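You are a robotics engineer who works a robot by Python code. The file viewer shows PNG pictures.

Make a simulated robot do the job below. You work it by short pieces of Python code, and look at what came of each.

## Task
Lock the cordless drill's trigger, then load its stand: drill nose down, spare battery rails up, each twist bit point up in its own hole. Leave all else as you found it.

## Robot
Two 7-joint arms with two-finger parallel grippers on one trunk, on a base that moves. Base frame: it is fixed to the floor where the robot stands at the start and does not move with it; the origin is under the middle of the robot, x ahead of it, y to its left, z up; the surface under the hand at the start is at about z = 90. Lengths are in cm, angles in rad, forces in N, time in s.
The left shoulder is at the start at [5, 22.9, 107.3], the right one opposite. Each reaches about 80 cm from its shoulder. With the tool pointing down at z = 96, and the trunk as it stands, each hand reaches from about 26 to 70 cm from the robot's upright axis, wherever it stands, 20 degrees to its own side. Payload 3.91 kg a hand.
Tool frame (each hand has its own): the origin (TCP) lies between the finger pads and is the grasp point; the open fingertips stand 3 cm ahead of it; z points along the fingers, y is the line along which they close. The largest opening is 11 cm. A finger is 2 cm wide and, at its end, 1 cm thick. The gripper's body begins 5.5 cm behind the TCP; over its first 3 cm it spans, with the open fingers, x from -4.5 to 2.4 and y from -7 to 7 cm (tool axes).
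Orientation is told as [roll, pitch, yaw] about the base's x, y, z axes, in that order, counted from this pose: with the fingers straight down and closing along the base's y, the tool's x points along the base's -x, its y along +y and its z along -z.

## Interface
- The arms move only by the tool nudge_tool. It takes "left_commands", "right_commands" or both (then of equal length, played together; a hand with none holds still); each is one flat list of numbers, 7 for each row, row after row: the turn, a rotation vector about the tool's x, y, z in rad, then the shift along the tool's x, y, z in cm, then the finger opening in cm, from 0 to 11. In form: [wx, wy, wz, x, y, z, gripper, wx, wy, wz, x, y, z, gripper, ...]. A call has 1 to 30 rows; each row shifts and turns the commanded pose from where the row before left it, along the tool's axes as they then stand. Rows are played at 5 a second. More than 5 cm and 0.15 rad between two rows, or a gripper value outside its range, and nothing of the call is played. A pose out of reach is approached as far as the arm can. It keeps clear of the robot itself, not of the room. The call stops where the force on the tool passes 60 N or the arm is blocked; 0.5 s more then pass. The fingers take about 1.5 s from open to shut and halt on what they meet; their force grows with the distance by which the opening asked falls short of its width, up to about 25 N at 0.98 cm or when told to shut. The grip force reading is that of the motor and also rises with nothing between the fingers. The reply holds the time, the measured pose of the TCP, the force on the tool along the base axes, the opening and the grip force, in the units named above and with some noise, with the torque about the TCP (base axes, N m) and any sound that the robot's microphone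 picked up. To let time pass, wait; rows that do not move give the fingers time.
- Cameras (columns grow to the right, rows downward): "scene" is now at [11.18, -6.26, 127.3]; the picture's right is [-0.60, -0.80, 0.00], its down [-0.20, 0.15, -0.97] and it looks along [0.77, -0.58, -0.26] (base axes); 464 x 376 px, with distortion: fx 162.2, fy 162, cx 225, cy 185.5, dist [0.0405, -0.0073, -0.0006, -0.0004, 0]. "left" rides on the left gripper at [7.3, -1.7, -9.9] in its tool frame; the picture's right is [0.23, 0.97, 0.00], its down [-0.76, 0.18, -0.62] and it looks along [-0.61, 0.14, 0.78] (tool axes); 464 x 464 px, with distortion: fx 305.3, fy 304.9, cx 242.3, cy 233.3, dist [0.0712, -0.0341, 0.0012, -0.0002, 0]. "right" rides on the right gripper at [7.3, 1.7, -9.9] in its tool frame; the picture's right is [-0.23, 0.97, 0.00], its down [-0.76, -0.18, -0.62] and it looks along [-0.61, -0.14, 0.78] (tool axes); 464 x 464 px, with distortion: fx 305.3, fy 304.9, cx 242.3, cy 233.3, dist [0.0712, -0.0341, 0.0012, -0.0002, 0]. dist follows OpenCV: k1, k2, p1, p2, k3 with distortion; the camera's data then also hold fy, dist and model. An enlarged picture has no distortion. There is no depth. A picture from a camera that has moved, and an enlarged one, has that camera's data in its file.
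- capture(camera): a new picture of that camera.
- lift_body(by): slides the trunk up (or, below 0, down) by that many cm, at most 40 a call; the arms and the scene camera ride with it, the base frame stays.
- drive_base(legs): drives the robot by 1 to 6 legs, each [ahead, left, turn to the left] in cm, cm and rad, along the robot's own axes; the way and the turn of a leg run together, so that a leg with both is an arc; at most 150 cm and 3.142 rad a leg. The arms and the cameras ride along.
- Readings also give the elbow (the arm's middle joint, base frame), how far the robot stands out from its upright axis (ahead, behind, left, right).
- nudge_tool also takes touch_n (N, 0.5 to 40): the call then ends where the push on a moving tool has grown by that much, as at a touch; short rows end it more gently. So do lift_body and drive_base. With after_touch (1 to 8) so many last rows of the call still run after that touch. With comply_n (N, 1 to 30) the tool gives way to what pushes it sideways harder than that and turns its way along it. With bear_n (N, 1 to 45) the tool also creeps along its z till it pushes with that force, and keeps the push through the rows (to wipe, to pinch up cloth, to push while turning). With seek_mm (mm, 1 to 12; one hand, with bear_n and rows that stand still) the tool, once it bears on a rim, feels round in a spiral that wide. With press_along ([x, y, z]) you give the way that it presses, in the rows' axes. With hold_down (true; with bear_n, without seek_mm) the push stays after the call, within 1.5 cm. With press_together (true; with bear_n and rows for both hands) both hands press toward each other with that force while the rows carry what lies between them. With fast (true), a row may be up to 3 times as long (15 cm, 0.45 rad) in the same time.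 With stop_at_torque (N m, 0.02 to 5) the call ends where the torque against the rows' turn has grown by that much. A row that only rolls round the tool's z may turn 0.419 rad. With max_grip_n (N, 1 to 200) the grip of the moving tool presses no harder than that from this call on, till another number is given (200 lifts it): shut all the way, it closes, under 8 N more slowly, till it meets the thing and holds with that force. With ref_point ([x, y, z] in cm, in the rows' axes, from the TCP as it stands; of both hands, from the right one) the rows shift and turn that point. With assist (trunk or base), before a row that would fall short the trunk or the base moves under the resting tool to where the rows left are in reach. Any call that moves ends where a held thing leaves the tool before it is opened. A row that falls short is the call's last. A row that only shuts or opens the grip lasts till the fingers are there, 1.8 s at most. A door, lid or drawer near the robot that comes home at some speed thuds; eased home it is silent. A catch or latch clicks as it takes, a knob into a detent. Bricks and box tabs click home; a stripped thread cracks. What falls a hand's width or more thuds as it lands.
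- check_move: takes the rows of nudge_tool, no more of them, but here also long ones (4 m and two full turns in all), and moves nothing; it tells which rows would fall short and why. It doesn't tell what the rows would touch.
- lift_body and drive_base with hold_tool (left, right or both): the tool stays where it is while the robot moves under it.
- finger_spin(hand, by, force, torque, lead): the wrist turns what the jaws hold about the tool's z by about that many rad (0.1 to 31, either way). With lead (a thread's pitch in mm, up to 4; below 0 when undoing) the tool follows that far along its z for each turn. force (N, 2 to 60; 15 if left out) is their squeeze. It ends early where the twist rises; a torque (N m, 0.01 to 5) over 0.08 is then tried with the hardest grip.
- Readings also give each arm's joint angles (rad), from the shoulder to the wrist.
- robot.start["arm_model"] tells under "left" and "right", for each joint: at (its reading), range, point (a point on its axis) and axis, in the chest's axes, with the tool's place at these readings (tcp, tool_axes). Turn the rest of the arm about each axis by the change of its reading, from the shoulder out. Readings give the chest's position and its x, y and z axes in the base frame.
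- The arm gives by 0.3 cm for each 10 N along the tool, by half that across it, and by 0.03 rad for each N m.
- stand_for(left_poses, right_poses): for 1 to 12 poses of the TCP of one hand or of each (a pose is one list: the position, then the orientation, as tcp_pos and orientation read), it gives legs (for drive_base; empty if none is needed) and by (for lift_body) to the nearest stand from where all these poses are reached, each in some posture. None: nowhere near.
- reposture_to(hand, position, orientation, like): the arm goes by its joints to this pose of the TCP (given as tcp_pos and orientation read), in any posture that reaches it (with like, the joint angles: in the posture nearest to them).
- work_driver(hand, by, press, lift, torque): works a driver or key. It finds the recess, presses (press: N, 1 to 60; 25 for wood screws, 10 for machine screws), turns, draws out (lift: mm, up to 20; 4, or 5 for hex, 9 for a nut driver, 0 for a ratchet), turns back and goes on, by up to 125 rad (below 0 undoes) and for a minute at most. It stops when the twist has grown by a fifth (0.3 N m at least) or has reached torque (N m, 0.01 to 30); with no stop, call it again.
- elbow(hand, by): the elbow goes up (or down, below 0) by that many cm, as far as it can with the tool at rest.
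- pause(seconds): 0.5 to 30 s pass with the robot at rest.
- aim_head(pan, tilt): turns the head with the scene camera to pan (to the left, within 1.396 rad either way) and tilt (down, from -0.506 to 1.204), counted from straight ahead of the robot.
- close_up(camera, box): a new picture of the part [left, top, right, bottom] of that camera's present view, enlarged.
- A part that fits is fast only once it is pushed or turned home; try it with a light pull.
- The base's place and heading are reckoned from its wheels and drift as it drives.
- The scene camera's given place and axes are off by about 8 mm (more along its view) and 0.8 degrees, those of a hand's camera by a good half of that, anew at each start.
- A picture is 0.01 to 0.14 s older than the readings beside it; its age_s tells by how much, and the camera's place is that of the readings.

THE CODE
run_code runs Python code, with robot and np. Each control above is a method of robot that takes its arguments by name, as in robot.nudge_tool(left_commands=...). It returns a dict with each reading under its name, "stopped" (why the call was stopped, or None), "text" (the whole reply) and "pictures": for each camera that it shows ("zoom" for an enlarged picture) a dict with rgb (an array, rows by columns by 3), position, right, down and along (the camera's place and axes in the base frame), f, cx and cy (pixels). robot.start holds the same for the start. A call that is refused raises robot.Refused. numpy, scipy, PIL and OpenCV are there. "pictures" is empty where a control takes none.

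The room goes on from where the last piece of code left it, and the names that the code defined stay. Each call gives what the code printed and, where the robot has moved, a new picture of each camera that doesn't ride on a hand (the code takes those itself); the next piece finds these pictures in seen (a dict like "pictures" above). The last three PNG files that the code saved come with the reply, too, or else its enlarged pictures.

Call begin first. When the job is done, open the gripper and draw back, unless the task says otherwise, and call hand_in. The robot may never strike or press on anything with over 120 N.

Request:
begin()

```text
The code runs in /workdir/runs/start0.
t: 0.0
left_tcp_pos: [35.05, -3.86, 129.62]
left_orientation: [-0.002, -0.003, 0.0]
left_ft_force: [0.4, 0.1, -0.1]
left_torque: [0.02, -0.03, -0.03]
left_grip_width: 11.0
left_gripper_force: 0.0
left_joint angles: [2.676, -0.117, -1.948, 0.805, -0.433, 2.011, -2.171]
left_elbow: [19.61, 17.46, 134.37]
right_tcp_pos: [24.63, -33.54, 120.92]
right_orientation: [-0.001, -0.001, 0.002]
right_ft_force: [-0.2, -0.3, -0.3]
right_torque: [-0.02, 0.02, -0.01]
right_grip_width: 11.0
right_gripper_force: 0.1
right_joint angles: [0.246, 2.178, 0.534, 1.868, -0.668, 2.011, -2.532]
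right_elbow: [2.01, -47.86, 125.76]
trunk travel left (down, up): [-29.3, 21.0]
robot x, y, heading: [0.03, -0.25, 0.004]
stands out: [39.8, 29.5, 29.5, 55.2]
chest position: [0.0, 0.07, 107.38]
chest axes: [[1.0, 0.0, 0.0], [0.0, 1.0, 0.0], [0.0, 0.0, 1.0]]
head pan, tilt: [-0.649, 0.258]
at 0 s; pictures: scene
```

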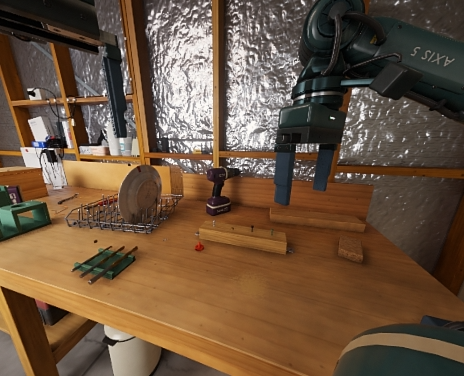

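```python
import numpy as np, cv2, json
from PIL import Image
print(robot.start.keys())
print(json.dumps(robot.start['arm_model'],default=lambda o: np.array(o).tolist()))
def save(p,name,scale=1):
    im=Image.fromarray(np.asarray(p['rgb']).astype(np.uint8))
    if scale!=1: im=im.resize((int(im.width*scale),int(im.height*scale)),Image.LANCZOS)
    im.save(name)
r=robot.close_up(camera='scene',box=[0,150,150,300]); save(r['pictures']['zoom'],'a.png')
print({k:v for k,v in r['pictures']['zoom'].items() if k!='rgb'}, r['pictures']['zoom']['rgb'].shape)
r=robot.close_up(camera='scene',box=[170,140,310,280]); save(r['pictures']['zoom'],'b.png')
r=robot.capture(camera='scene'); save(r['pictures']['scene'],'c.png',2)
print({k:v for k,v in r['pictures']['scene'].items() if k!='rgb'})
```

```text
dict_keys(['stopped', 'text', 't', 'left_tcp_pos', 'left_orientation', 'left_ft_force', 'left_torque', 'left_grip_width', 'left_gripper_force', 'left_joint angles', 'left_elbow', 'right_tcp_pos', 'right_orientation', 'right_ft_force', 'right_torque', 'right_grip_width', 'right_gripper_force', 'right_joint angles', 'right_elbow', 'trunk travel left (down, up)', 'robot x, y, heading', 'stands out', 'chest position', 'chest axes', 'head pan, tilt', 'pictures', 'arm_model'])
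{"left": {"at": [2.67524, -0.11641, -1.94814, 0.80407, -0.43337, 2.00992, -2.17206], "range": [[-1.15192, 2.96706], [-0.40143, 2.56563], [-2.56563, 2.56563], [0.03491, 2.51327], [-2.86234, 2.86234], [-2.00713, 2.00713], [-3.00197, 3.00197]], "point": [[5.0, 16.46, 0.0], [5.0, 22.9, 0.0], [9.15, 21.82, 8.25], [19.41, 17.45, 26.98], [24.58, 11.41, 32.72], [35.02, -3.8, 41.42], [35.02, -3.81, 35.92]], "axis": [[0.0, -1.0, 0.0], [-0.8932, 0.0, 0.4497], [-0.4466, 0.1161, -0.8872], [0.8496, 0.366, -0.3798], [-0.5119, 0.7455, -0.4267], [0.8244, 0.5661, 0.0], [-0.001, 0.0014, 1.0]], "slides": [false, false, false, false, false, false, false], "tcp": [35.04, -3.82, 22.42], "tool_axes": [[-1.0, -0.0005, -0.001], [-0.0005, 1.0, -0.0014], [0.001, -0.0014, -1.0]]}, "right": {"at": [0.24662, 2.17887, 0.53337, 1.86837, -0.66864, 2.00992, -2.53265], "range": [[-1.15192, 2.96706], [-0.40143, 2.56563], [-2.56563, 2.56563], [0.03491, 2.51327], [-2.86234, 2.86234], [-2.00713, 2.00713], [-3.00197, 3.00197]], "point": [[5.0, -16.46, 0.0], [5.0, -22.9, 0.0], [3.7, -30.53, 5.15], [2.14, -47.76, 18.41], [9.43, -44.18, 23.91], [24.56, -33.61, 32.59], [24.56, -33.61, 27.09]], "axis": [[0.0, -1.0, 0.0], [-0.9697, 0.0, -0.2442], [-0.1395, -0.8207, 0.5541], [-0.6656, 0.492, 0.5612], [0.7419, 0.5183, 0.4254], [-0.5728, 0.8197, 0.0002], [0.0001, 0.0003, -1.0]], "slides": [false, false, false, false, false, false, false], "tcp": [24.56, -33.6, 13.59], "tool_axes": [[-1.0, -0.001, -0.0001], [-0.001, 1.0, 0.0003], [0.0001, 0.0003, -1.0]]}}
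{'position': array([ 11.18,  -6.26, 127.3 ]), 'right': array([-0.6046, -0.7965,  0.    ]), 'down': array([-0.2031,  0.1542, -0.9669]), 'along': array([ 0.7702, -0.5847, -0.255 ]), 'f': 419.1, 'cx': 594.1, 'cy': 90.7, 'age_s': 0.084} (380, 464, 3)
{'position': array([ 11.18,  -6.26, 127.3 ]), 'right': array([-0.6046, -0.7965,  0.    ]), 'down': array([-0.2031,  0.1542, -0.9669]), 'along': array([ 0.7702, -0.5847, -0.255 ]), 'f': 162.2, 'cx': 225.0, 'cy': 185.5, 'fy': 162.0, 'dist': array([ 0.0405, -0.0073, -0.0006, -0.0004,  0.    ]), 'model': 'radial', 'age_s': 0.084}
at 0 s; pictures: a.png, b.png, c.png
```

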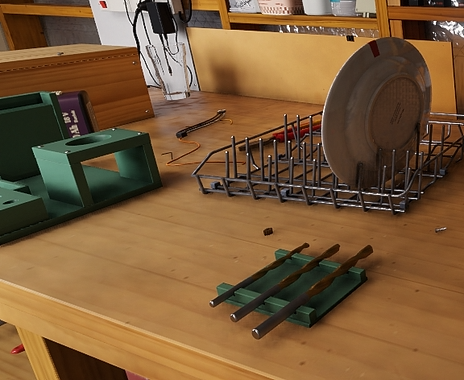

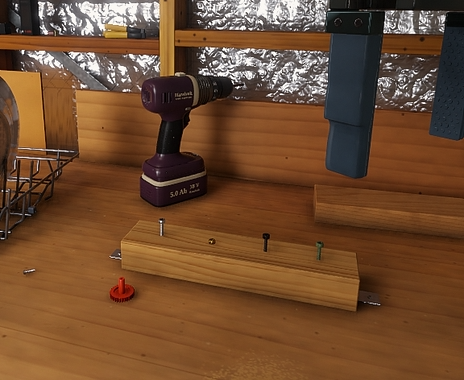

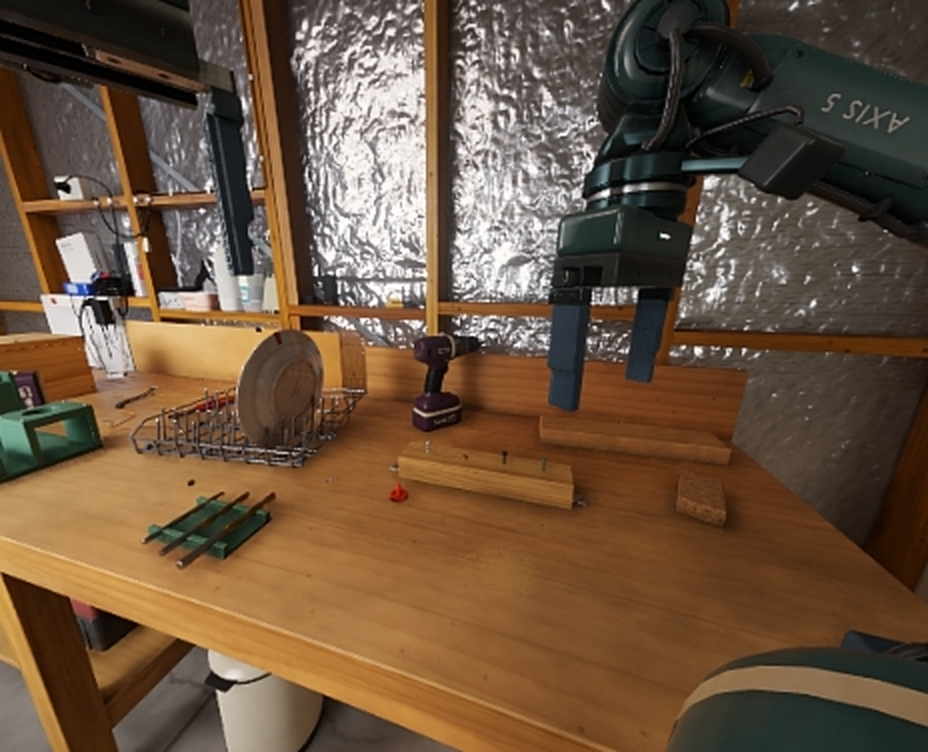

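```python
r=robot.aim_head(pan=0.2,tilt=0.55); print(r['text'])
r=robot.capture(camera='scene'); save(r['pictures']['scene'],'a.png',2)
r=robot.capture(camera='left'); save(r['pictures']['left'],'b.png',2)
r=robot.capture(camera='right'); save(r['pictures']['right'],'c.png',2)
```

```text
t: 1.8
left_tcp_pos: [35.05, -3.86, 129.62]
left_orientation: [-0.002, -0.003, 0.0]
left_ft_force: [0.3, 0.7, 0.0]
left_torque: [-0.02, 0.01, -0.06]
left_grip_width: 11.0
left_gripper_force: 0.1
left_joint angles: [2.676, -0.117, -1.948, 0.805, -0.433, 2.011, -2.171]
left_elbow: [19.61, 17.46, 134.37]
right_tcp_pos: [24.63, -33.54, 120.92]
right_orientation: [-0.001, -0.001, 0.002]
right_ft_force: [-0.7, -0.4, -0.2]
right_torque: [0.05, 0.02, -0.01]
right_grip_width: 11.0
right_gripper_force: 0.0
right_joint angles: [0.246, 2.178, 0.534, 1.868, -0.668, 2.011, -2.532]
right_elbow: [2.01, -47.86, 125.76]
trunk travel left (down, up): [-29.3, 21.0]
robot x, y, heading: [0.03, -0.25, 0.004]
stands out: [39.8, 29.5, 29.5, 55.2]
chest position: [0.0, 0.07, 107.38]
chest axes: [[1.0, 0.0, 0.0], [0.0, 1.0, 0.0], [0.0, 0.0, 1.0]]
head pan, tilt: [0.201, 0.548]
at 2 s; pictures: scene, a.png, b.png, c.png
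```

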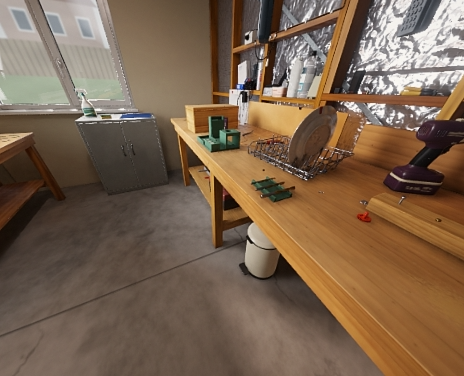

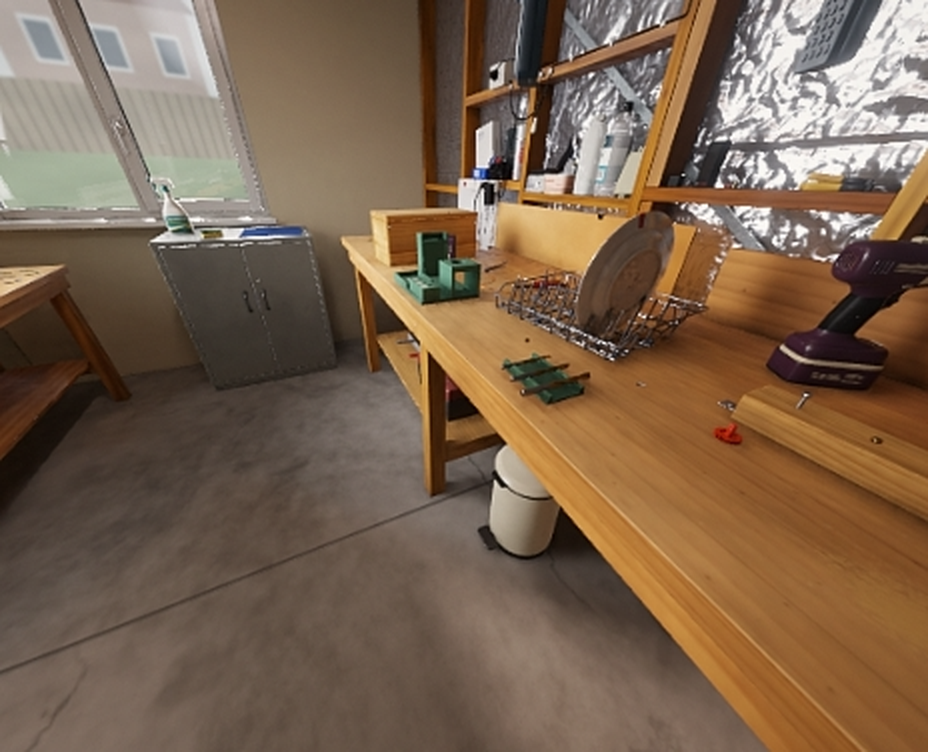

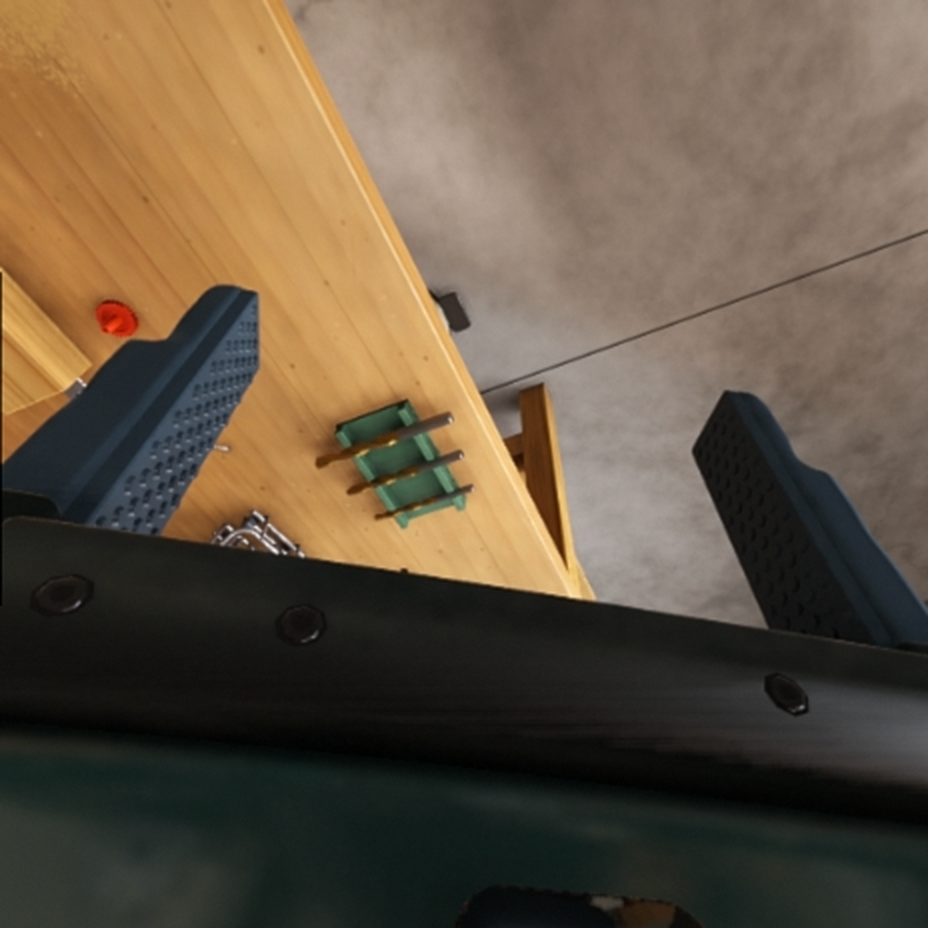

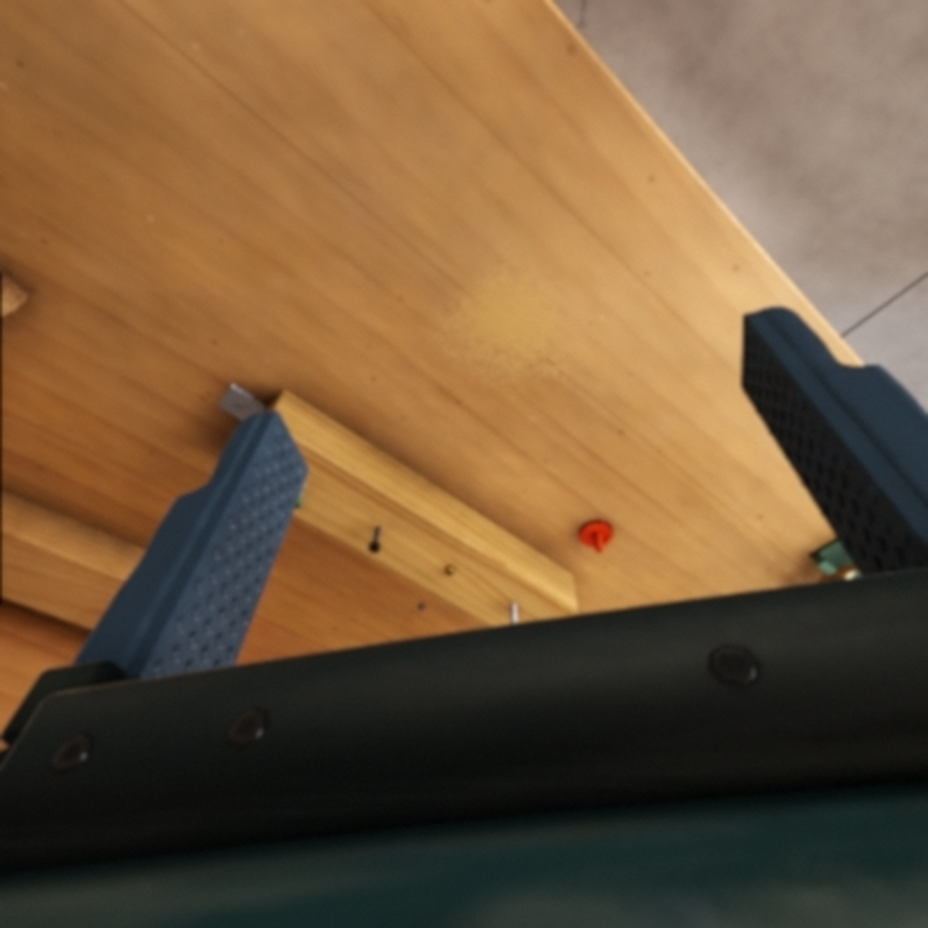

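```python
from scipy.spatial.transform import Rotation as Rot
np.set_printoptions(precision=2,suppress=True)
R0=np.diag([-1.,1,-1])
def ori2R(o): return Rot.from_euler('xyz',o).as_matrix()@R0
def R2ori(R): return Rot.from_matrix(R@R0.T).as_euler('xyz')
def ray(p,u,v):
    fy=p.get('fy',p['f'])
    if 'dist' in p and p['dist'] is not None:
        K=np.array([[p['f'],0,p['cx']],[0,fy,p['cy']],[0,0,1.]])
        x,y=cv2.undistortPointsIter(np.array([[[u,v]]],float),K,np.array(p['dist'],float),None,None,(3,100,1e-9))[0,0]
    else:
        x=(u-p['cx'])/p['f']; y=(v-p['cy'])/fy
    d=x*np.array(p['right'])+y*np.array(p['down'])+np.array(p['along'])
    return np.array(p['position'],float),d/np.linalg.norm(d)
def onz(p,u,v,z=90):
    o,d=ray(p,u,v); return o+d*(z-o[2])/d[2]
def proj(p,X):
    X=np.atleast_2d(np.array(X,float))-np.array(p['position'])
    c=np.stack([X@np.array(p['right']),X@np.array(p['down']),X@np.array(p['along'])],1)
    fy=p.get('fy',p['f'])
    K=np.array([[p['f'],0,p['cx']],[0,fy,p['cy']],[0,0,1.]])
    dist=np.array(p['dist'],float) if p.get('dist') is not None else np.zeros(5)
    return cv2.projectPoints(c,np.zeros(3),np.zeros(3),K,dist)[0][:,0].squeeze()
def tri(obs):
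    A=np.zeros((3,3));b=np.zeros(3);rs=[]
    for p,u,v in obs:
        o,d=ray(p,u,v);M=np.eye(3)-np.outer(d,d);A+=M;b+=M@o;rs.append((o,M))
    X=np.linalg.solve(A,b)
    return X,np.array([np.linalg.norm(M@(X-o)) for o,M in rs])
s0=robot.start['pictures']['scene']; s1=seen['scene']
for uv in [(0,541),(350,690),(500,752)]: print('edge',onz(s0,uv[0]/2,uv[1]/2))
for uv in [(343,238),(500,432),(810,750)]: print('edge',onz(s1,uv[0]/2,uv[1]/2))
print('drill',onz(s0,437/2,428/2),onz(s1,820/2,388/2))
print('tray',onz(s0,215/2,535/2),onz(s1,550/2,390/2))
print('stand',onz(s1,420/2,305/2),onz(s1,480/2,296/2),onz(s1,395/2,283/2))
print('back',onz(s0,365/2,405/2),onz(s0,735/2,445/2))
print('rack',onz(s0,135/2,450/2),onz(s0,305/2,470/2),onz(s0,365/2,415/2))
r=robot.close_up(camera='scene',box=[180,95,260,165]); save(r['pictures']['zoom'],'a.png',2)
r=robot.close_up(camera='scene',box=[370,100,464,210]); save(r['pictures']['zoom'],'b.png',2)
```

```text
edge [85.21 21.12 90.  ]
edge [ 35.14 -12.59  90.  ]
edge [ 23.62 -20.86  90.  ]
edge [204.02 106.07  90.  ]
edge [51.41  1.97 90.  ]
edge [ 23.77 -20.9   90.  ]
drill [ 77.78 -52.41  90.  ] [ 75.12 -53.47  90.  ]
tray [67.03 -3.53 90.  ] [64.72 -6.25 90.  ]
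stand [103.45  29.75  90.  ] [115.43  12.96  90.  ] [123.57  44.89  90.  ]
back [106.15 -44.02  90.  ] [  27.6  -103.94   90.  ]
rack [110.66   9.22  90.  ] [ 77.69 -18.94  90.  ] [ 98.22 -40.66  90.  ]
at 2 s; pictures: a.png, b.png
```

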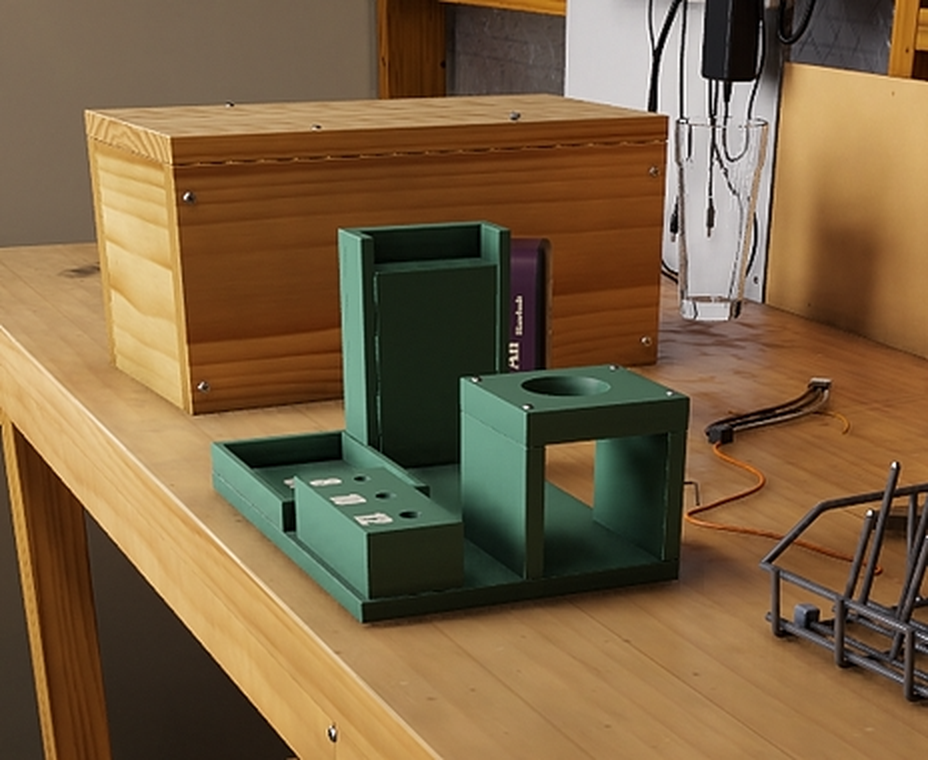

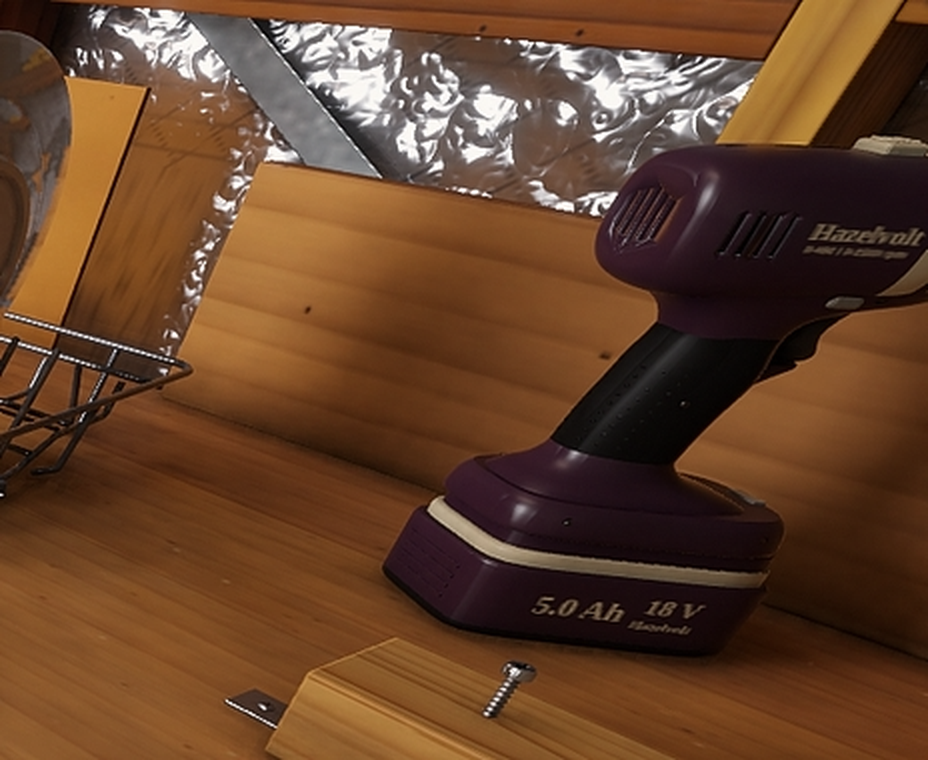

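```python
ims=[];P={}
for i,(pan,tilt) in enumerate([(0.0,1.2),(1.39,0.7),(-1.39,0.6),(-0.9,1.2)]):
    robot.aim_head(pan=pan,tilt=tilt)
    p=robot.capture(camera='scene')['pictures']['scene'];P[i]=p; ims.append(p['rgb'])
Image.fromarray(np.vstack([np.hstack(ims[:2]),np.hstack(ims[2:])]).astype(np.uint8)).save('a.png')
th=0.614
Uax=np.array([np.sin(th),-np.cos(th),0]);Vax=np.array([np.cos(th),np.sin(th),0]);Zax=np.array([0,0,1.])
B=np.stack([Uax,Vax,Zax],1)
def tob(X): return np.array(X)@B
def fromb(X): return B@np.array(X,float)
print('bin',tob(onz(s1,522/2,558/2,0)),tob(onz(s1,485/2,540/2,2)),'leg',tob(onz(s1,433/2,495/2,0)),tob(onz(s1,374/2,372/2,0)))
print('cab',tob(onz(s1,215/2,390/2,0)),tob(onz(s1,335/2,368/2,0)))
```

```text
bin [57.95 63.4   0.  ] [47.88 73.94  2.  ] leg [ 37.24 102.57   0.  ] [ 35.95 218.63   0.  ]
cab [-64.13 237.68   0.  ] [ 10.84 235.81   0.  ]
at 10 s; pictures: scene, a.png
```

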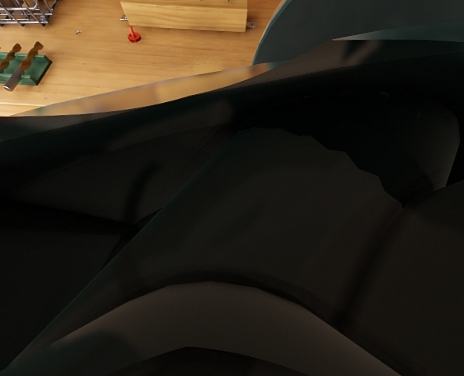

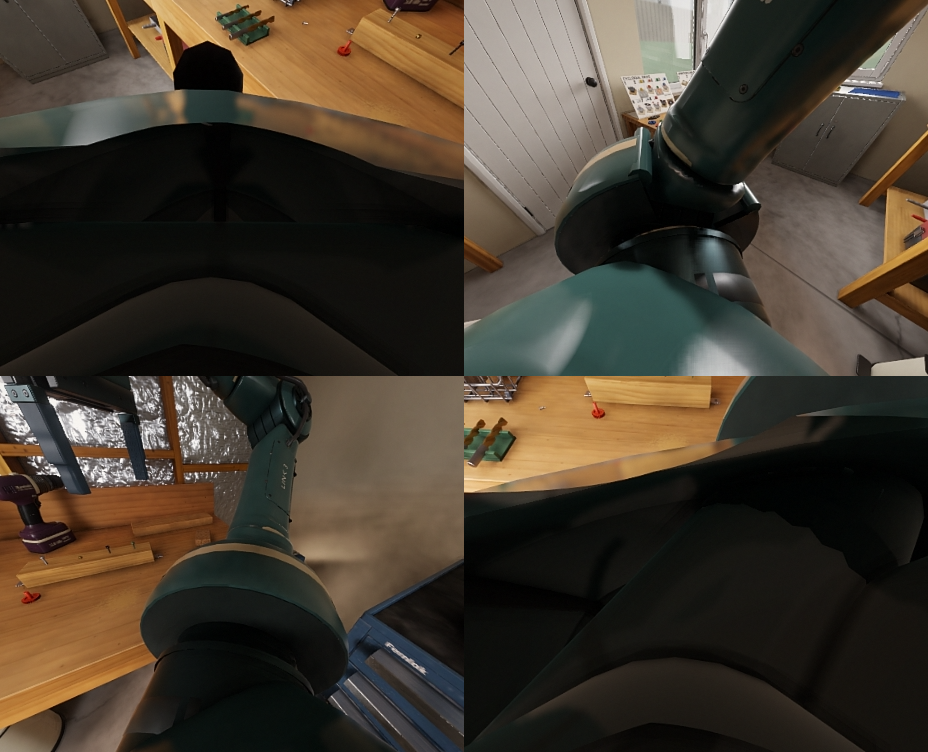

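```python
S={}
def upd(r):
    S.update({k:v for k,v in r.items() if k not in('pictures',)}); return r
def st():
    return upd(robot.pause(seconds=0.5))
def pose(h): return np.array(S[h+'_tcp_pos'],float),ori2R(S[h+'_orientation'])
def brief(h=None):
    for hh in ([h] if h else ['left','right']):
        p,R=pose(hh)
        print(hh,'p',tob(p),'z',tob(R[:,2]),'y',tob(R[:,1]),'F',tob(S[hh+'_ft_force']),'T',tob(S[hh+'_torque']),'w',S[hh+'_grip_width'],'gf',S[hh+'_gripper_force'],'q',np.array(S[hh+'_joint angles']),'elb',tob(S[hh+'_elbow']))
    x,y,hd=S['robot x, y, heading']
    print('t',S['t'],'base',tob([x,y,0])[:2],'hd',round(hd-(th-np.pi/2),3),'chest z',S['chest position'][2],'stopped',S['stopped'])
def drive_to(u,v,hd=0.,**kw):
    x,y,h=S['robot x, y, heading']
    d=fromb([u,v,0])[:2]-np.array([x,y])
    c,s=np.cos(h),np.sin(h)
    dh=(hd+th-np.pi/2-h+np.pi)%(2*np.pi)-np.pi
    legs=[]
    if np.linalg.norm(d)>0.3: legs.append([float(c*d[0]+s*d[1]),float(-s*d[0]+c*d[1]),0.])
    if abs(dh)>0.01: legs.append([0.,0.,float(dh)])
    if not legs: return
    r=upd(robot.drive_base(legs=legs,**kw))
    if r['stopped']: print('STOP',r['stopped'])
    return r
st()
upd(robot.lift_body(by=8))
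r=drive_to(-12,75,0.0); print(r['text'])
r=drive_to(-12,110,0.0)
upd(robot.aim_head(pan=0,tilt=0.5))
brief()
p=robot.capture(camera='scene')['pictures']['scene']; save(p,'a.png',2)
```

```text
t: 19.4
left_tcp_pos: [70.0, 19.62, 137.91]
left_orientation: [-0.001, -0.003, -0.996]
left_ft_force: [0.5, 0.3, -0.1]
left_torque: [0.0, 0.02, 0.0]
left_grip_width: 11.0
left_gripper_force: 0.0
left_joint angles: [2.674, -0.119, -1.946, 0.798, -0.435, 2.014, -2.173]
left_elbow: [79.24, 44.33, 142.24]
right_tcp_pos: [39.48, 12.22, 128.88]
right_orientation: [0.001, -0.001, -0.997]
right_ft_force: [-0.3, 0.2, 0.2]
right_torque: [0.0, -0.01, -0.01]
right_grip_width: 11.0
right_gripper_force: 0.0
right_joint angles: [0.246, 2.182, 0.536, 1.864, -0.667, 2.012, -2.534]
right_elbow: [15.21, 23.4, 133.81]
trunk travel left (down, up): [-37.2, 13.1]
robot x, y, heading: [54.03, 50.7, -0.995]
stands out: [39.8, 29.5, 29.5, 55.1]
chest position: [54.14, 51.04, 115.13]
chest axes: [[0.5428, -0.8398, -0.0001], [0.8398, 0.5428, -0.0002], [0.0002, 0.0, 1.0]]
head pan, tilt: [-0.902, 1.201]
left p [ 22.65 105.55 137.73] z [ 0. -0. -1.] y [ 0.  1. -0.] F [-0.05  0.28  0.5 ] T [ 0.01  0.   -0.01] w 11.0 gf 0.1 q [ 2.67 -0.12 -1.95  0.8  -0.43  2.01 -2.17] elb [  7.17 126.82 142.33]
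right p [ 12.18  75.95 128.87] z [ 0. -0. -1.] y [0. 1. 0.] F [-1.   -0.03 -0.2 ] T [ 0.01 -0.01  0.02] w 11.0 gf 0.0 q [ 0.24  2.18  0.54  1.86 -0.67  2.01 -2.53] elb [-10.31  62.24 133.51]
t 25.3 base [-12.16 109.79] hd -0.006 chest z 115.22 stopped None
at 25 s; pictures: scene, a.png
```

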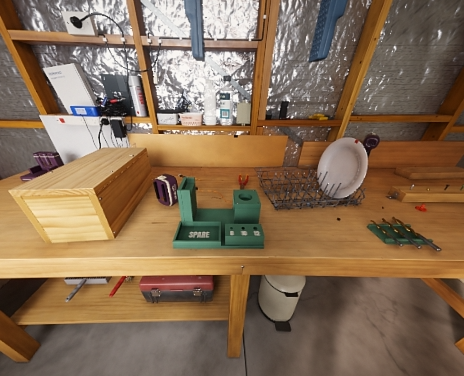

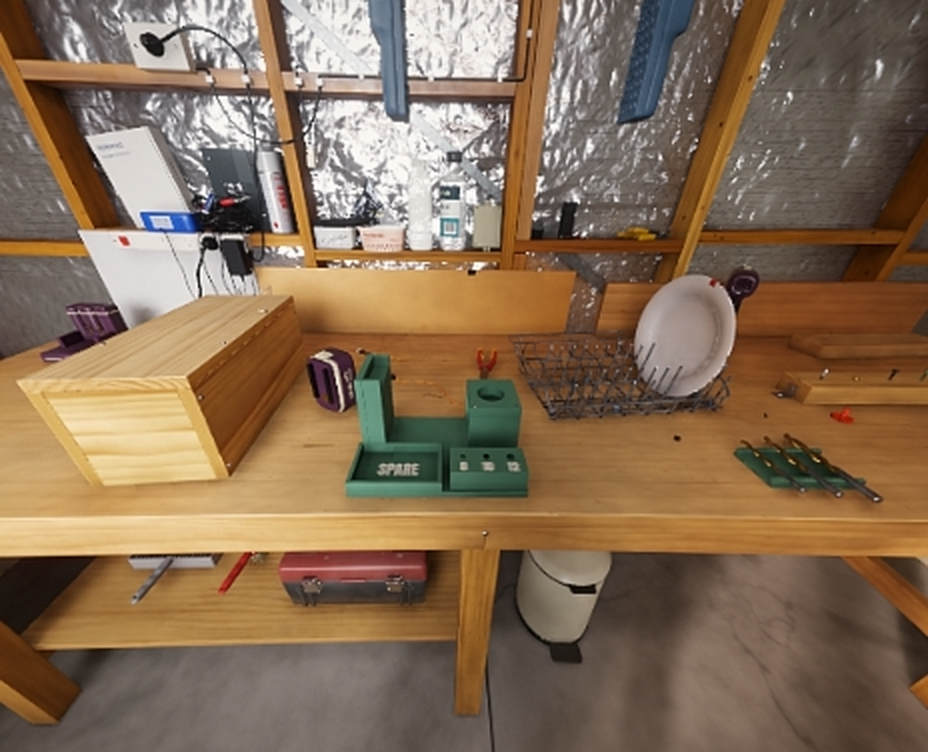

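```python
Z={}
def zoom(cam,box,name,scale=2):
    p=robot.close_up(camera=cam,box=[int(b) for b in box])['pictures']['zoom']; save(p,name+'.png',scale); Z[name]=p; return p
def cap(cam,name=None,scale=2):
    p=robot.capture(camera=cam)['pictures'][cam]
    if name: save(p,name+'.png',scale); Z[name]=p
    return p
s2=p
z2a=zoom('scene',[165,165,275,255],'a')
z2b=zoom('scene',[140,160,210,220],'b')
z2c=zoom('scene',[5,135,80,195],'c')
```

```text
at 26 s; pictures: a.png, b.png, c.png
```

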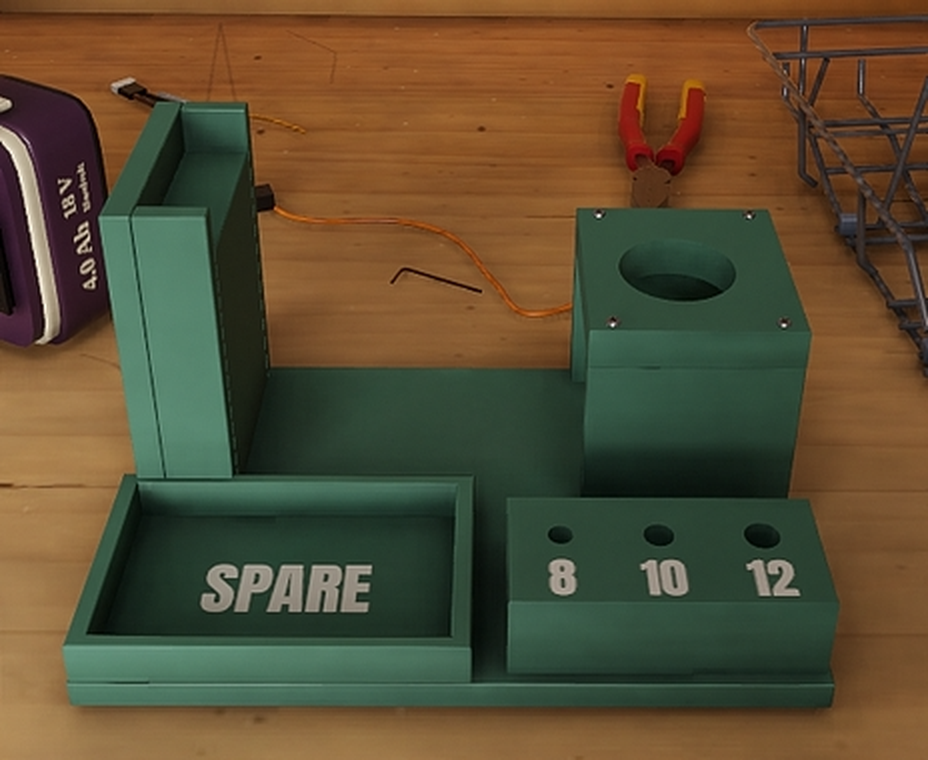

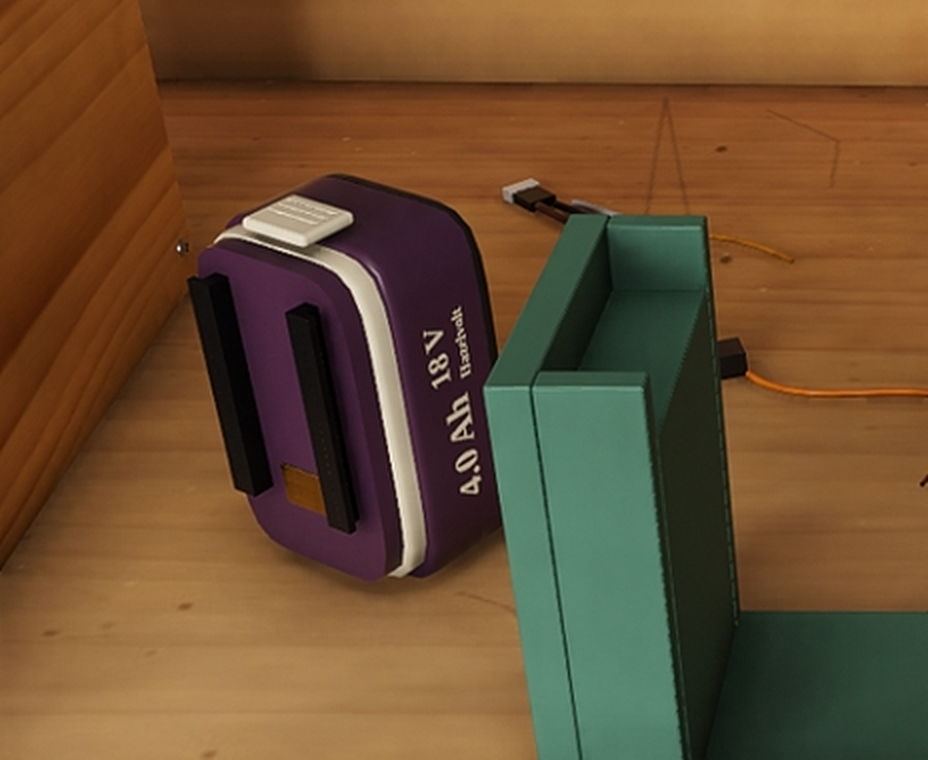

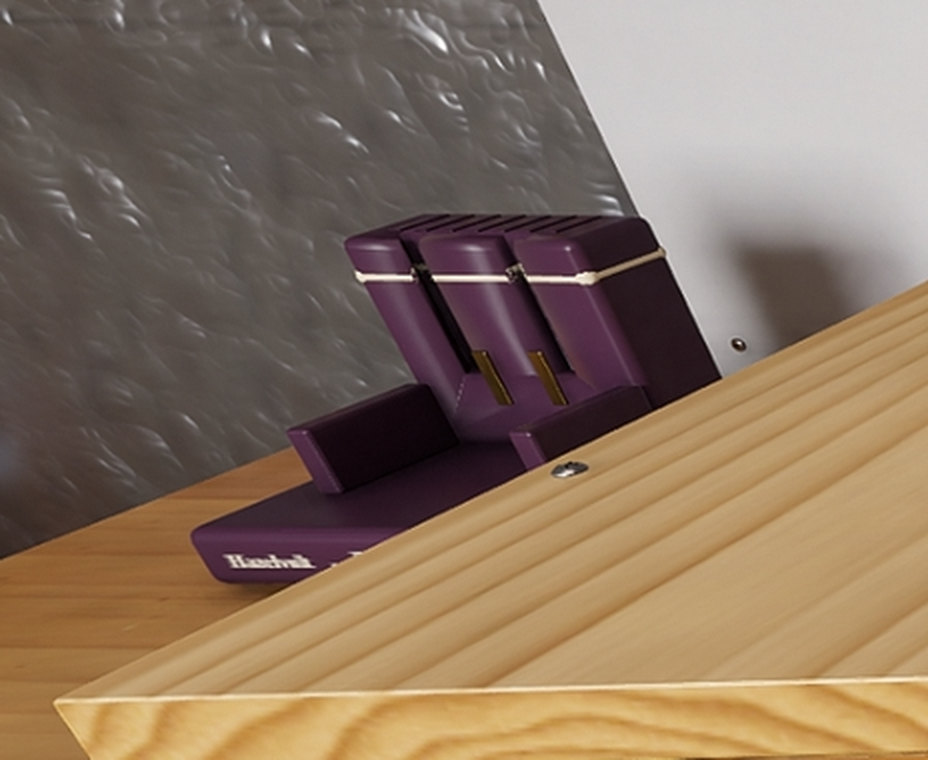

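```python
def bz(p,u,v,z=90,s=2): return tob(onz(p,(u+.5)/s-.5,(v+.5)/s-.5,z))
def bu(p,u,v,U,s=2,ax=0):
    o,d=ray(p,(u+.5)/s-.5,(v+.5)/s-.5); o=tob(o);d=tob(d); return o+d*(U-o[ax])/d[ax]
def btri(obs,s=2):
    X,e=tri([(p,(u+.5)/s-.5,(v+.5)/s-.5) for p,u,v in obs]); return tob(X),e
print('cam',tob(z2a['position']))
a=bz(z2a,72,708);print('front',a,bz(z2a,832,707))
print('plate top',bu(z2a,68,683,a[0]),'rim',bu(z2a,65,646,a[0]),bu(z2a,471,646,a[0]))
print('batt',bz(z2b,400,582),bz(z2b,275,550),bz(z2b,495,535))
print('edge',bz(s2,0,518),bz(s2,480,516),bz(s2,900,520))
print('box',bz(s2,92,485),bz(s2,228,480),bz(s2,303,355))
print('tray',bz(s2,735,455),bz(s2,770,488),bz(s2,865,490))
print('rack',bz(s2,550,418),bz(s2,728,412))
print('leg',bz(s2,456,714,0),bz(s2,480,714,0),'bin pedal',bz(s2,566,660,2),'rleg',bz(s2,920,695,0))
# stereo with earlier view
z1=None
AM=robot.start['arm_model']
def fk(h,q):
    m=AM[h];T=np.eye(4);pts=[];axs=[]
    for i in range(7):
        p=np.array(m['point'][i]);a=np.array(m['axis'][i]);a=a/np.linalg.norm(a)
        pts.append(T[:3,:3]@p+T[:3,3]);axs.append(T[:3,:3]@a)
        R=Rot.from_rotvec(a*(q[i]-m['at'][i])).as_matrix()
        Ti=np.eye(4);Ti[:3,:3]=R;Ti[:3,3]=p-R@p
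        T=T@Ti
    return T[:3,:3]@np.array(m['tcp'])+T[:3,3],T[:3,:3]@np.array(m['tool_axes']).T,np.array(pts),np.array(axs)
for h in('left','right'):
    p_,R_,pts,_=fk(h,S[h+'_joint angles']); C=np.array(S['chest axes']).T
    print(h,C@p_+S['chest position'],S[h+'_tcp_pos']); print(np.linalg.norm(np.diff(pts,axis=0),axis=1), np.linalg.norm(pts[3]-pts[1]),np.linalg.norm(pts[5]-pts[3]),np.linalg.norm(p_-pts[5]))
    print(fk(h,np.zeros(7))[2],fk(h,np.zeros(7))[3],fk(h,np.zeros(7))[0],fk(h,np.zeros(7))[1])
```

```text
cam [  0.63 109.57 132.71]
front [ 36.68 125.86  90.  ] [36.63 97.09 90.  ]
plate top [ 36.68 125.81  91.35] rim [ 36.68 125.62  93.29] [ 36.68 110.72  93.24]
batt [ 59.84 133.73  90.  ] [ 61.81 138.8   90.  ] [ 62.73 131.12  90.  ]
edge [ 34.21 175.15  90.  ] [ 33.31 105.01  90.  ] [33.4  44.15 90.  ]
box [ 40.18 167.91  90.  ] [ 40.77 146.79  90.  ] [ 89.16 153.47  90.  ]
tray [46.59 57.3  90.  ] [39.05 57.58 90.  ] [38.85 43.11 90.  ]
rack [57.62 87.82 90.  ] [59.96 48.61 90.  ]
leg [ 37.8  107.82   0.  ] [ 37.78 100.92   0.  ] bin pedal [49.17 72.87  2.  ] rleg [ 42.84 -29.55   0.  ]
left [ 99.47  42.36 137.7 ] [99.32, 42.3, 137.73]
[ 6.44  9.3  21.8   9.81 20.4   5.5 ] 31.068811087018457 30.06240496115343 19.00002105093913
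[[  5.    16.46   0.  ]
 [  5.    22.9    0.  ]
 [  5.    22.9   -9.3 ]
 [  7.01  22.9  -31.  ]
 [  5.    22.9  -40.6 ]
 [  5.01  22.9  -61.  ]
 [  5.01  22.91 -66.5 ]] [[ 0. -1.  0.]
 [ 1.  0. -0.]
 [-0. -0.  1.]
 [-0. -1. -0.]
 [-0. -0.  1.]
 [-0. -1. -0.]
 [-0.  0.  1.]] [  5.02  22.91 -80.  ] [[-1.  0.  0.]
 [ 0.  1. -0.]
 [-0. -0. -1.]]
right [ 69.12  33.86 128.93] [69.1, 33.8, 128.87]
[ 6.44  9.3  21.8   9.81 20.4   5.5 ] 31.066498244448972 30.065783156635362 19.000002631969995
[[  5.   -16.46   0.  ]
 [  5.   -22.9    0.  ]
 [  5.   -22.9   -9.3 ]
 [  7.   -22.9  -31.  ]
 [  5.01 -22.9  -40.61]
 [  5.01 -22.9  -61.  ]
 [  5.01 -22.9  -66.5 ]] [[ 0. -1.  0.]
 [-1.  0. -0.]
 [ 0. -0. -1.]
 [ 0. -1.  0.]
 [ 0. -0. -1.]
 [ 0. -1.  0.]
 [ 0. -0. -1.]] [  5.01 -22.9  -80.  ] [[-1. -0.  0.]
 [-0.  1. -0.]
 [-0. -0. -1.]]
at 26 s; pictures: none, as the robot has not moved
```

```python
from scipy.optimize import least_squares
def bpose(h):
    p,R=pose(h); return B.T@p,B.T@R
def mkR(z,x=None,y=None):
    z=np.array(z,float);z/=np.linalg.norm(z)
    if x is not None:
        x=np.array(x,float);x=x-z*(x@z);x/=np.linalg.norm(x);y=np.cross(z,x)
    else:
        y=np.array(y,float);y=y-z*(y@z);y/=np.linalg.norm(y);x=np.cross(y,z)
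    return np.stack([x,y,z],1)
def rot(ax,deg):
    ax=np.array(ax,float); return Rot.from_rotvec(ax/np.linalg.norm(ax)*np.radians(deg)).as_matrix()
G={'left':11.,'right':11.}
def mkrows(p0,R0_,wps,g,step=3.,astep=0.1):
    rows=[];p,R=p0.copy(),R0_.copy()
    for w in wps:
        p1=np.array(w[0],float) if w[0] is not None else p.copy(); R1=w[1] if w[1] is not None else R.copy()
        rv=Rot.from_matrix(R.T@R1).as_rotvec()
        n=max(1,int(np.ceil(max(np.linalg.norm(p1-p)/step,np.linalg.norm(rv)/astep))))
        dp=(p1-p)/n;dR=Rot.from_rotvec(rv/n).as_matrix()
        for i in range(n):
            rows.append(list(rv/n)+list(R.T@dp)+[g]); R=R@dR; p=p+dp
    return rows
def play(h,rows,**kw):
    for i in range(0,len(rows),30):
        r=upd(robot.nudge_tool(**{h+'_commands':[float(x) for row in rows[i:i+30] for x in row]},**kw))
        if r['stopped']: print('STOP:',r['stopped']); break
    return r
def err(h,p,R):
    p1,R1=bpose(h); return p1-np.array(p),np.degrees(Rot.from_matrix(R1@R.T).as_rotvec())
def move(h,p=None,R=None,g=None,step=3.,astep=0.1,via=(),fix=0,quiet=False,**kw):
    if g is not None: G[h]=g
    p0,R0_=bpose(h)
    p=p0 if p is None else np.array(p,float); R=R0_ if R is None else R
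    r=play(h,mkrows(p0,R0_,list(via)+[(p,R)],G[h],step,astep),**kw)
    for k in range(fix):
        if r['stopped']: break
        e,a=err(h,p,R)
        if np.linalg.norm(e)<0.06 and np.linalg.norm(a)<0.3: break
        p0,R0_=bpose(h); r=play(h,mkrows(p0,R0_,[(p,R)],G[h],step,astep))
    e,a=err(h,p,R)
    if not quiet: print(h,'at',bpose(h)[0],'err',e,a,'F',tob(S[h+'_ft_force']),'w',S[h+'_grip_width'])
    return r
def rel(h,d,**kw):
    p0,R0_=bpose(h); return move(h,p0+np.array(d,float),R0_,**kw)
def grip(h,g,n=1,**kw):
    G[h]=g; r=play(h,[[0,0,0,0,0,0,g]]*n,**kw); print(h,'w',S[h+'_grip_width'],'gf',S[h+'_gripper_force'],'F',tob(S[h+'_ft_force'])); return r
def chest(base=None):
    if base is None: return tob(S['chest position']),B.T@np.array(S['chest axes']).T
    u,v,hd,z=base; return np.array([u,v,z],float),rot([0,0,1],np.degrees(hd))
def ik1(h,p,R,q0,base=None,w=0.02,it=60,mid=0.0):
    cp,C=chest(base); pc=C.T@(np.array(p,float)-cp); Rc=C.T@R
    lim=np.array(AM[h]['range']); q=np.clip(np.array(q0,float),lim[:,0]+.01,lim[:,1]-.01)
    for i in range(it):
        p_,R_,pts,axs=fk(h,q)
        e=np.r_[(pc-p_)/30,Rot.from_matrix(Rc@R_.T).as_rotvec()]
        J=np.vstack([np.cross(axs,p_-pts).T/30,axs.T])
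        free=np.ones(7)
        for k in range(3):
            Jf=J*free; Jp=Jf.T@np.linalg.inv(Jf@Jf.T+w*w*np.eye(6))
            dq=Jp@e
            if mid and i<it-8:
                x=(q-lim.mean(1))/(np.diff(lim)[:,0]/2); dq+=(np.diag(free)-Jp@Jf)@(-mid*x**3)
            hit=((q+dq<lim[:,0])|(q+dq>lim[:,1]))&(free>0)&((q-lim[:,0]<.02)|(lim[:,1]-q<.02))
            if not hit.any(): break
            free[hit]=0
        dq*=min(1,0.4/(np.abs(dq).max()+1e-9))
        q=np.clip(q+dq,lim[:,0]+.005,lim[:,1]-.005)
        if np.linalg.norm(e)<2e-4 and not mid: break
    p_,R_,pts,axs=fk(h,q)
    e=np.linalg.norm(pc-p_)+30*np.linalg.norm(Rot.from_matrix(Rc@R_.T).as_rotvec())
    return q,e,pts@C.T+cp
def margin(h,q):
    lim=np.array(AM[h]['range']); return np.minimum(q-lim[:,0],lim[:,1]-q).min()
def iks(h,p,R,base=None,n=14,show=True):
    lim=np.array(AM[h]['range']);out=[];rng=np.random.default_rng(0)
    for k in range(n):
        q0=np.array(S[h+'_joint angles']) if k==0 else rng.uniform(lim[:,0]*.8,lim[:,1]*.8)
        q,e,pts=ik1(h,p,R,q0,base,mid=0.3,it=50)
        if e<0.3 and not any(np.abs(q-o[0]).max()<0.35 for o in out): out.append((q,margin(h,q),pts))
    out.sort(key=lambda o:-o[1])
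    if show:
        for o in out: print('  q',o[0],'m',round(o[1],2),'elb',o[2][3],'wr',o[2][5])
        if not out: print('  none')
    return out
def repos(h,p,R,like=None):
    kw={} if like is None else {'like':[float(x) for x in like]}
    r=upd(robot.reposture_to(hand=h,position=[float(x) for x in fromb(p)],orientation=[float(x) for x in R2ori(B@R)],**kw))
    e,a=err(h,p,R); print(h,'repos',bpose(h)[0],'err',e,a,'q',np.array(S[h+'_joint angles']),'elb',tob(S[h+'_elbow']),r['stopped']); return r
def check(h,wps):
    p0,R0_=bpose(h)
    rows=mkrows(p0,R0_,wps,G[h],1000,1.5)
    r=robot.check_move(**{h+'_commands':[float(x) for row in rows for x in row]}); print(r['text']); return r
st();brief()
# camera looks along (-.61,.14,.78) in tool; tool pointing down with +x forward looks back at the robot
Rl=mkR([0,0,-1],x=[0,1,0])
iks('left',[22,140,120],Rl)
Rl2=mkR([0,0,-1],x=[1,0.6,0])
iks('left',[30,135,120],Rl2)
```

```text
left p [ 22.65 105.55 137.73] z [ 0. -0. -1.] y [ 0.  1. -0.] F [-0.35 -0.49  0.  ] T [ 0.05  0.   -0.02] w 11.0 gf 0.2 q [ 2.67 -0.12 -1.95  0.8  -0.43  2.01 -2.17] elb [  7.17 126.82 142.33]
right p [ 12.18  75.95 128.87] z [ 0. -0. -1.] y [0. 1. 0.] F [0.34 0.13 0.  ] T [-0.01  0.04 -0.01] w 11.0 gf 0.1 q [ 0.24  2.18  0.54  1.86 -0.67  2.01 -2.53] elb [-10.31  62.24 133.51]
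t 26.1 base [-12.16 109.79] hd -0.006 chest z 115.22 stopped None
  q [-0.18  2.19  0.66  1.91  2.29 -1.71 -0.91] m 0.3 elb [ -2.18 157.06 133.62] wr [ 21.99 140.   139.  ]
  q [-0.02  2.38  0.37  1.91 -0.71  1.55  2.07] m 0.18 elb [ -4.92 153.37 138.15] wr [ 22.   140.01 139.  ]
  q [ 2.34  1.13 -1.68  1.91  2.11 -2.   -0.68] m 0.0 elb [  3.72 159.72 125.52] wr [ 21.99 140.01 139.  ]
  q [-0.56  2.37  0.94  1.65  2.25 -1.68 -1.9 ] m 0.19 elb [  6.25 152.87 134.44] wr [ 30.   135.01 139.  ]
  q [-0.41  2.48  0.7   1.65 -0.76  1.57  1.13] m 0.09 elb [  4.32 150.58 137.7 ] wr [ 30.01 135.02 139.  ]
  q [ 2.19  0.87 -1.64  1.65 -1.12  1.93  1.4 ] m 0.08 elb [ 10.44 154.83 127.68] wr [ 30.01 135.02 139.  ]
  q [ 2.07  0.87 -1.48  1.65  1.96 -2.   -1.71] m 0.0 elb [ 11.67 154.81 125.74] wr [ 30.   135.01 139.  ]
at 26 s; pictures: scene
```

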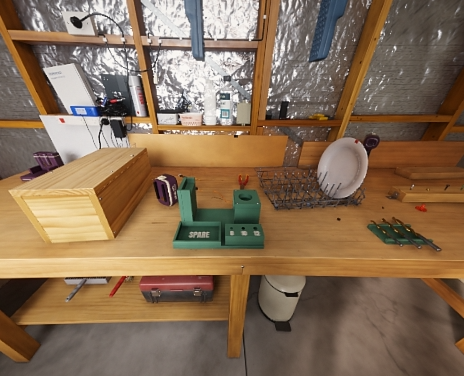

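```python
Rl=mkR([-0.1,-0.25,-1],x=[0.3,1,0])
o=iks('left',[12,150,122],Rl)
repos('left',[12,150,122],Rl,like=[-0.18,2.19,0.66,1.91,2.29,-1.71,-0.91])
pl=cap('left','a')
```

```text
q [ 0.52  2.29 -0.19  1.87 -0.59  1.82  1.44] m 0.19 elb [-15.42 156.22 133.61] wr [ 13.83 154.6  140.34]
  q [ 2.25 -0.3   1.37  1.87  0.69  1.95 -0.44] m 0.06 elb [ 15.92 125.18 134.54] wr [ 13.82 154.6  140.35]
  q [ 0.57  2.04 -0.04  1.87  2.44 -1.97 -1.48] m 0.04 elb [-13.07 160.19 128.15] wr [ 13.83 154.59 140.35]
  q [ 2.91 -0.21  2.06  1.87 -2.82 -1.62 -3.  ] m 0.0 elb [  0.78 127.89 144.86] wr [ 13.83 154.59 140.35]
  q [ 2.17 -0.28  1.28  1.87 -2.42 -2.    2.63] m 0.0 elb [ 17.42 125.72 132.79] wr [ 13.84 154.6  140.34]
left repos [ 12.03 150.02 121.97] err [ 0.03  0.02 -0.03] [-0.18  0.01 -0.3 ] q [ 0.53  2.22 -0.15  1.86  2.52 -1.86 -1.64] elb [-14.8  157.4  131.89] None
at 34 s; pictures: scene, a.png
```

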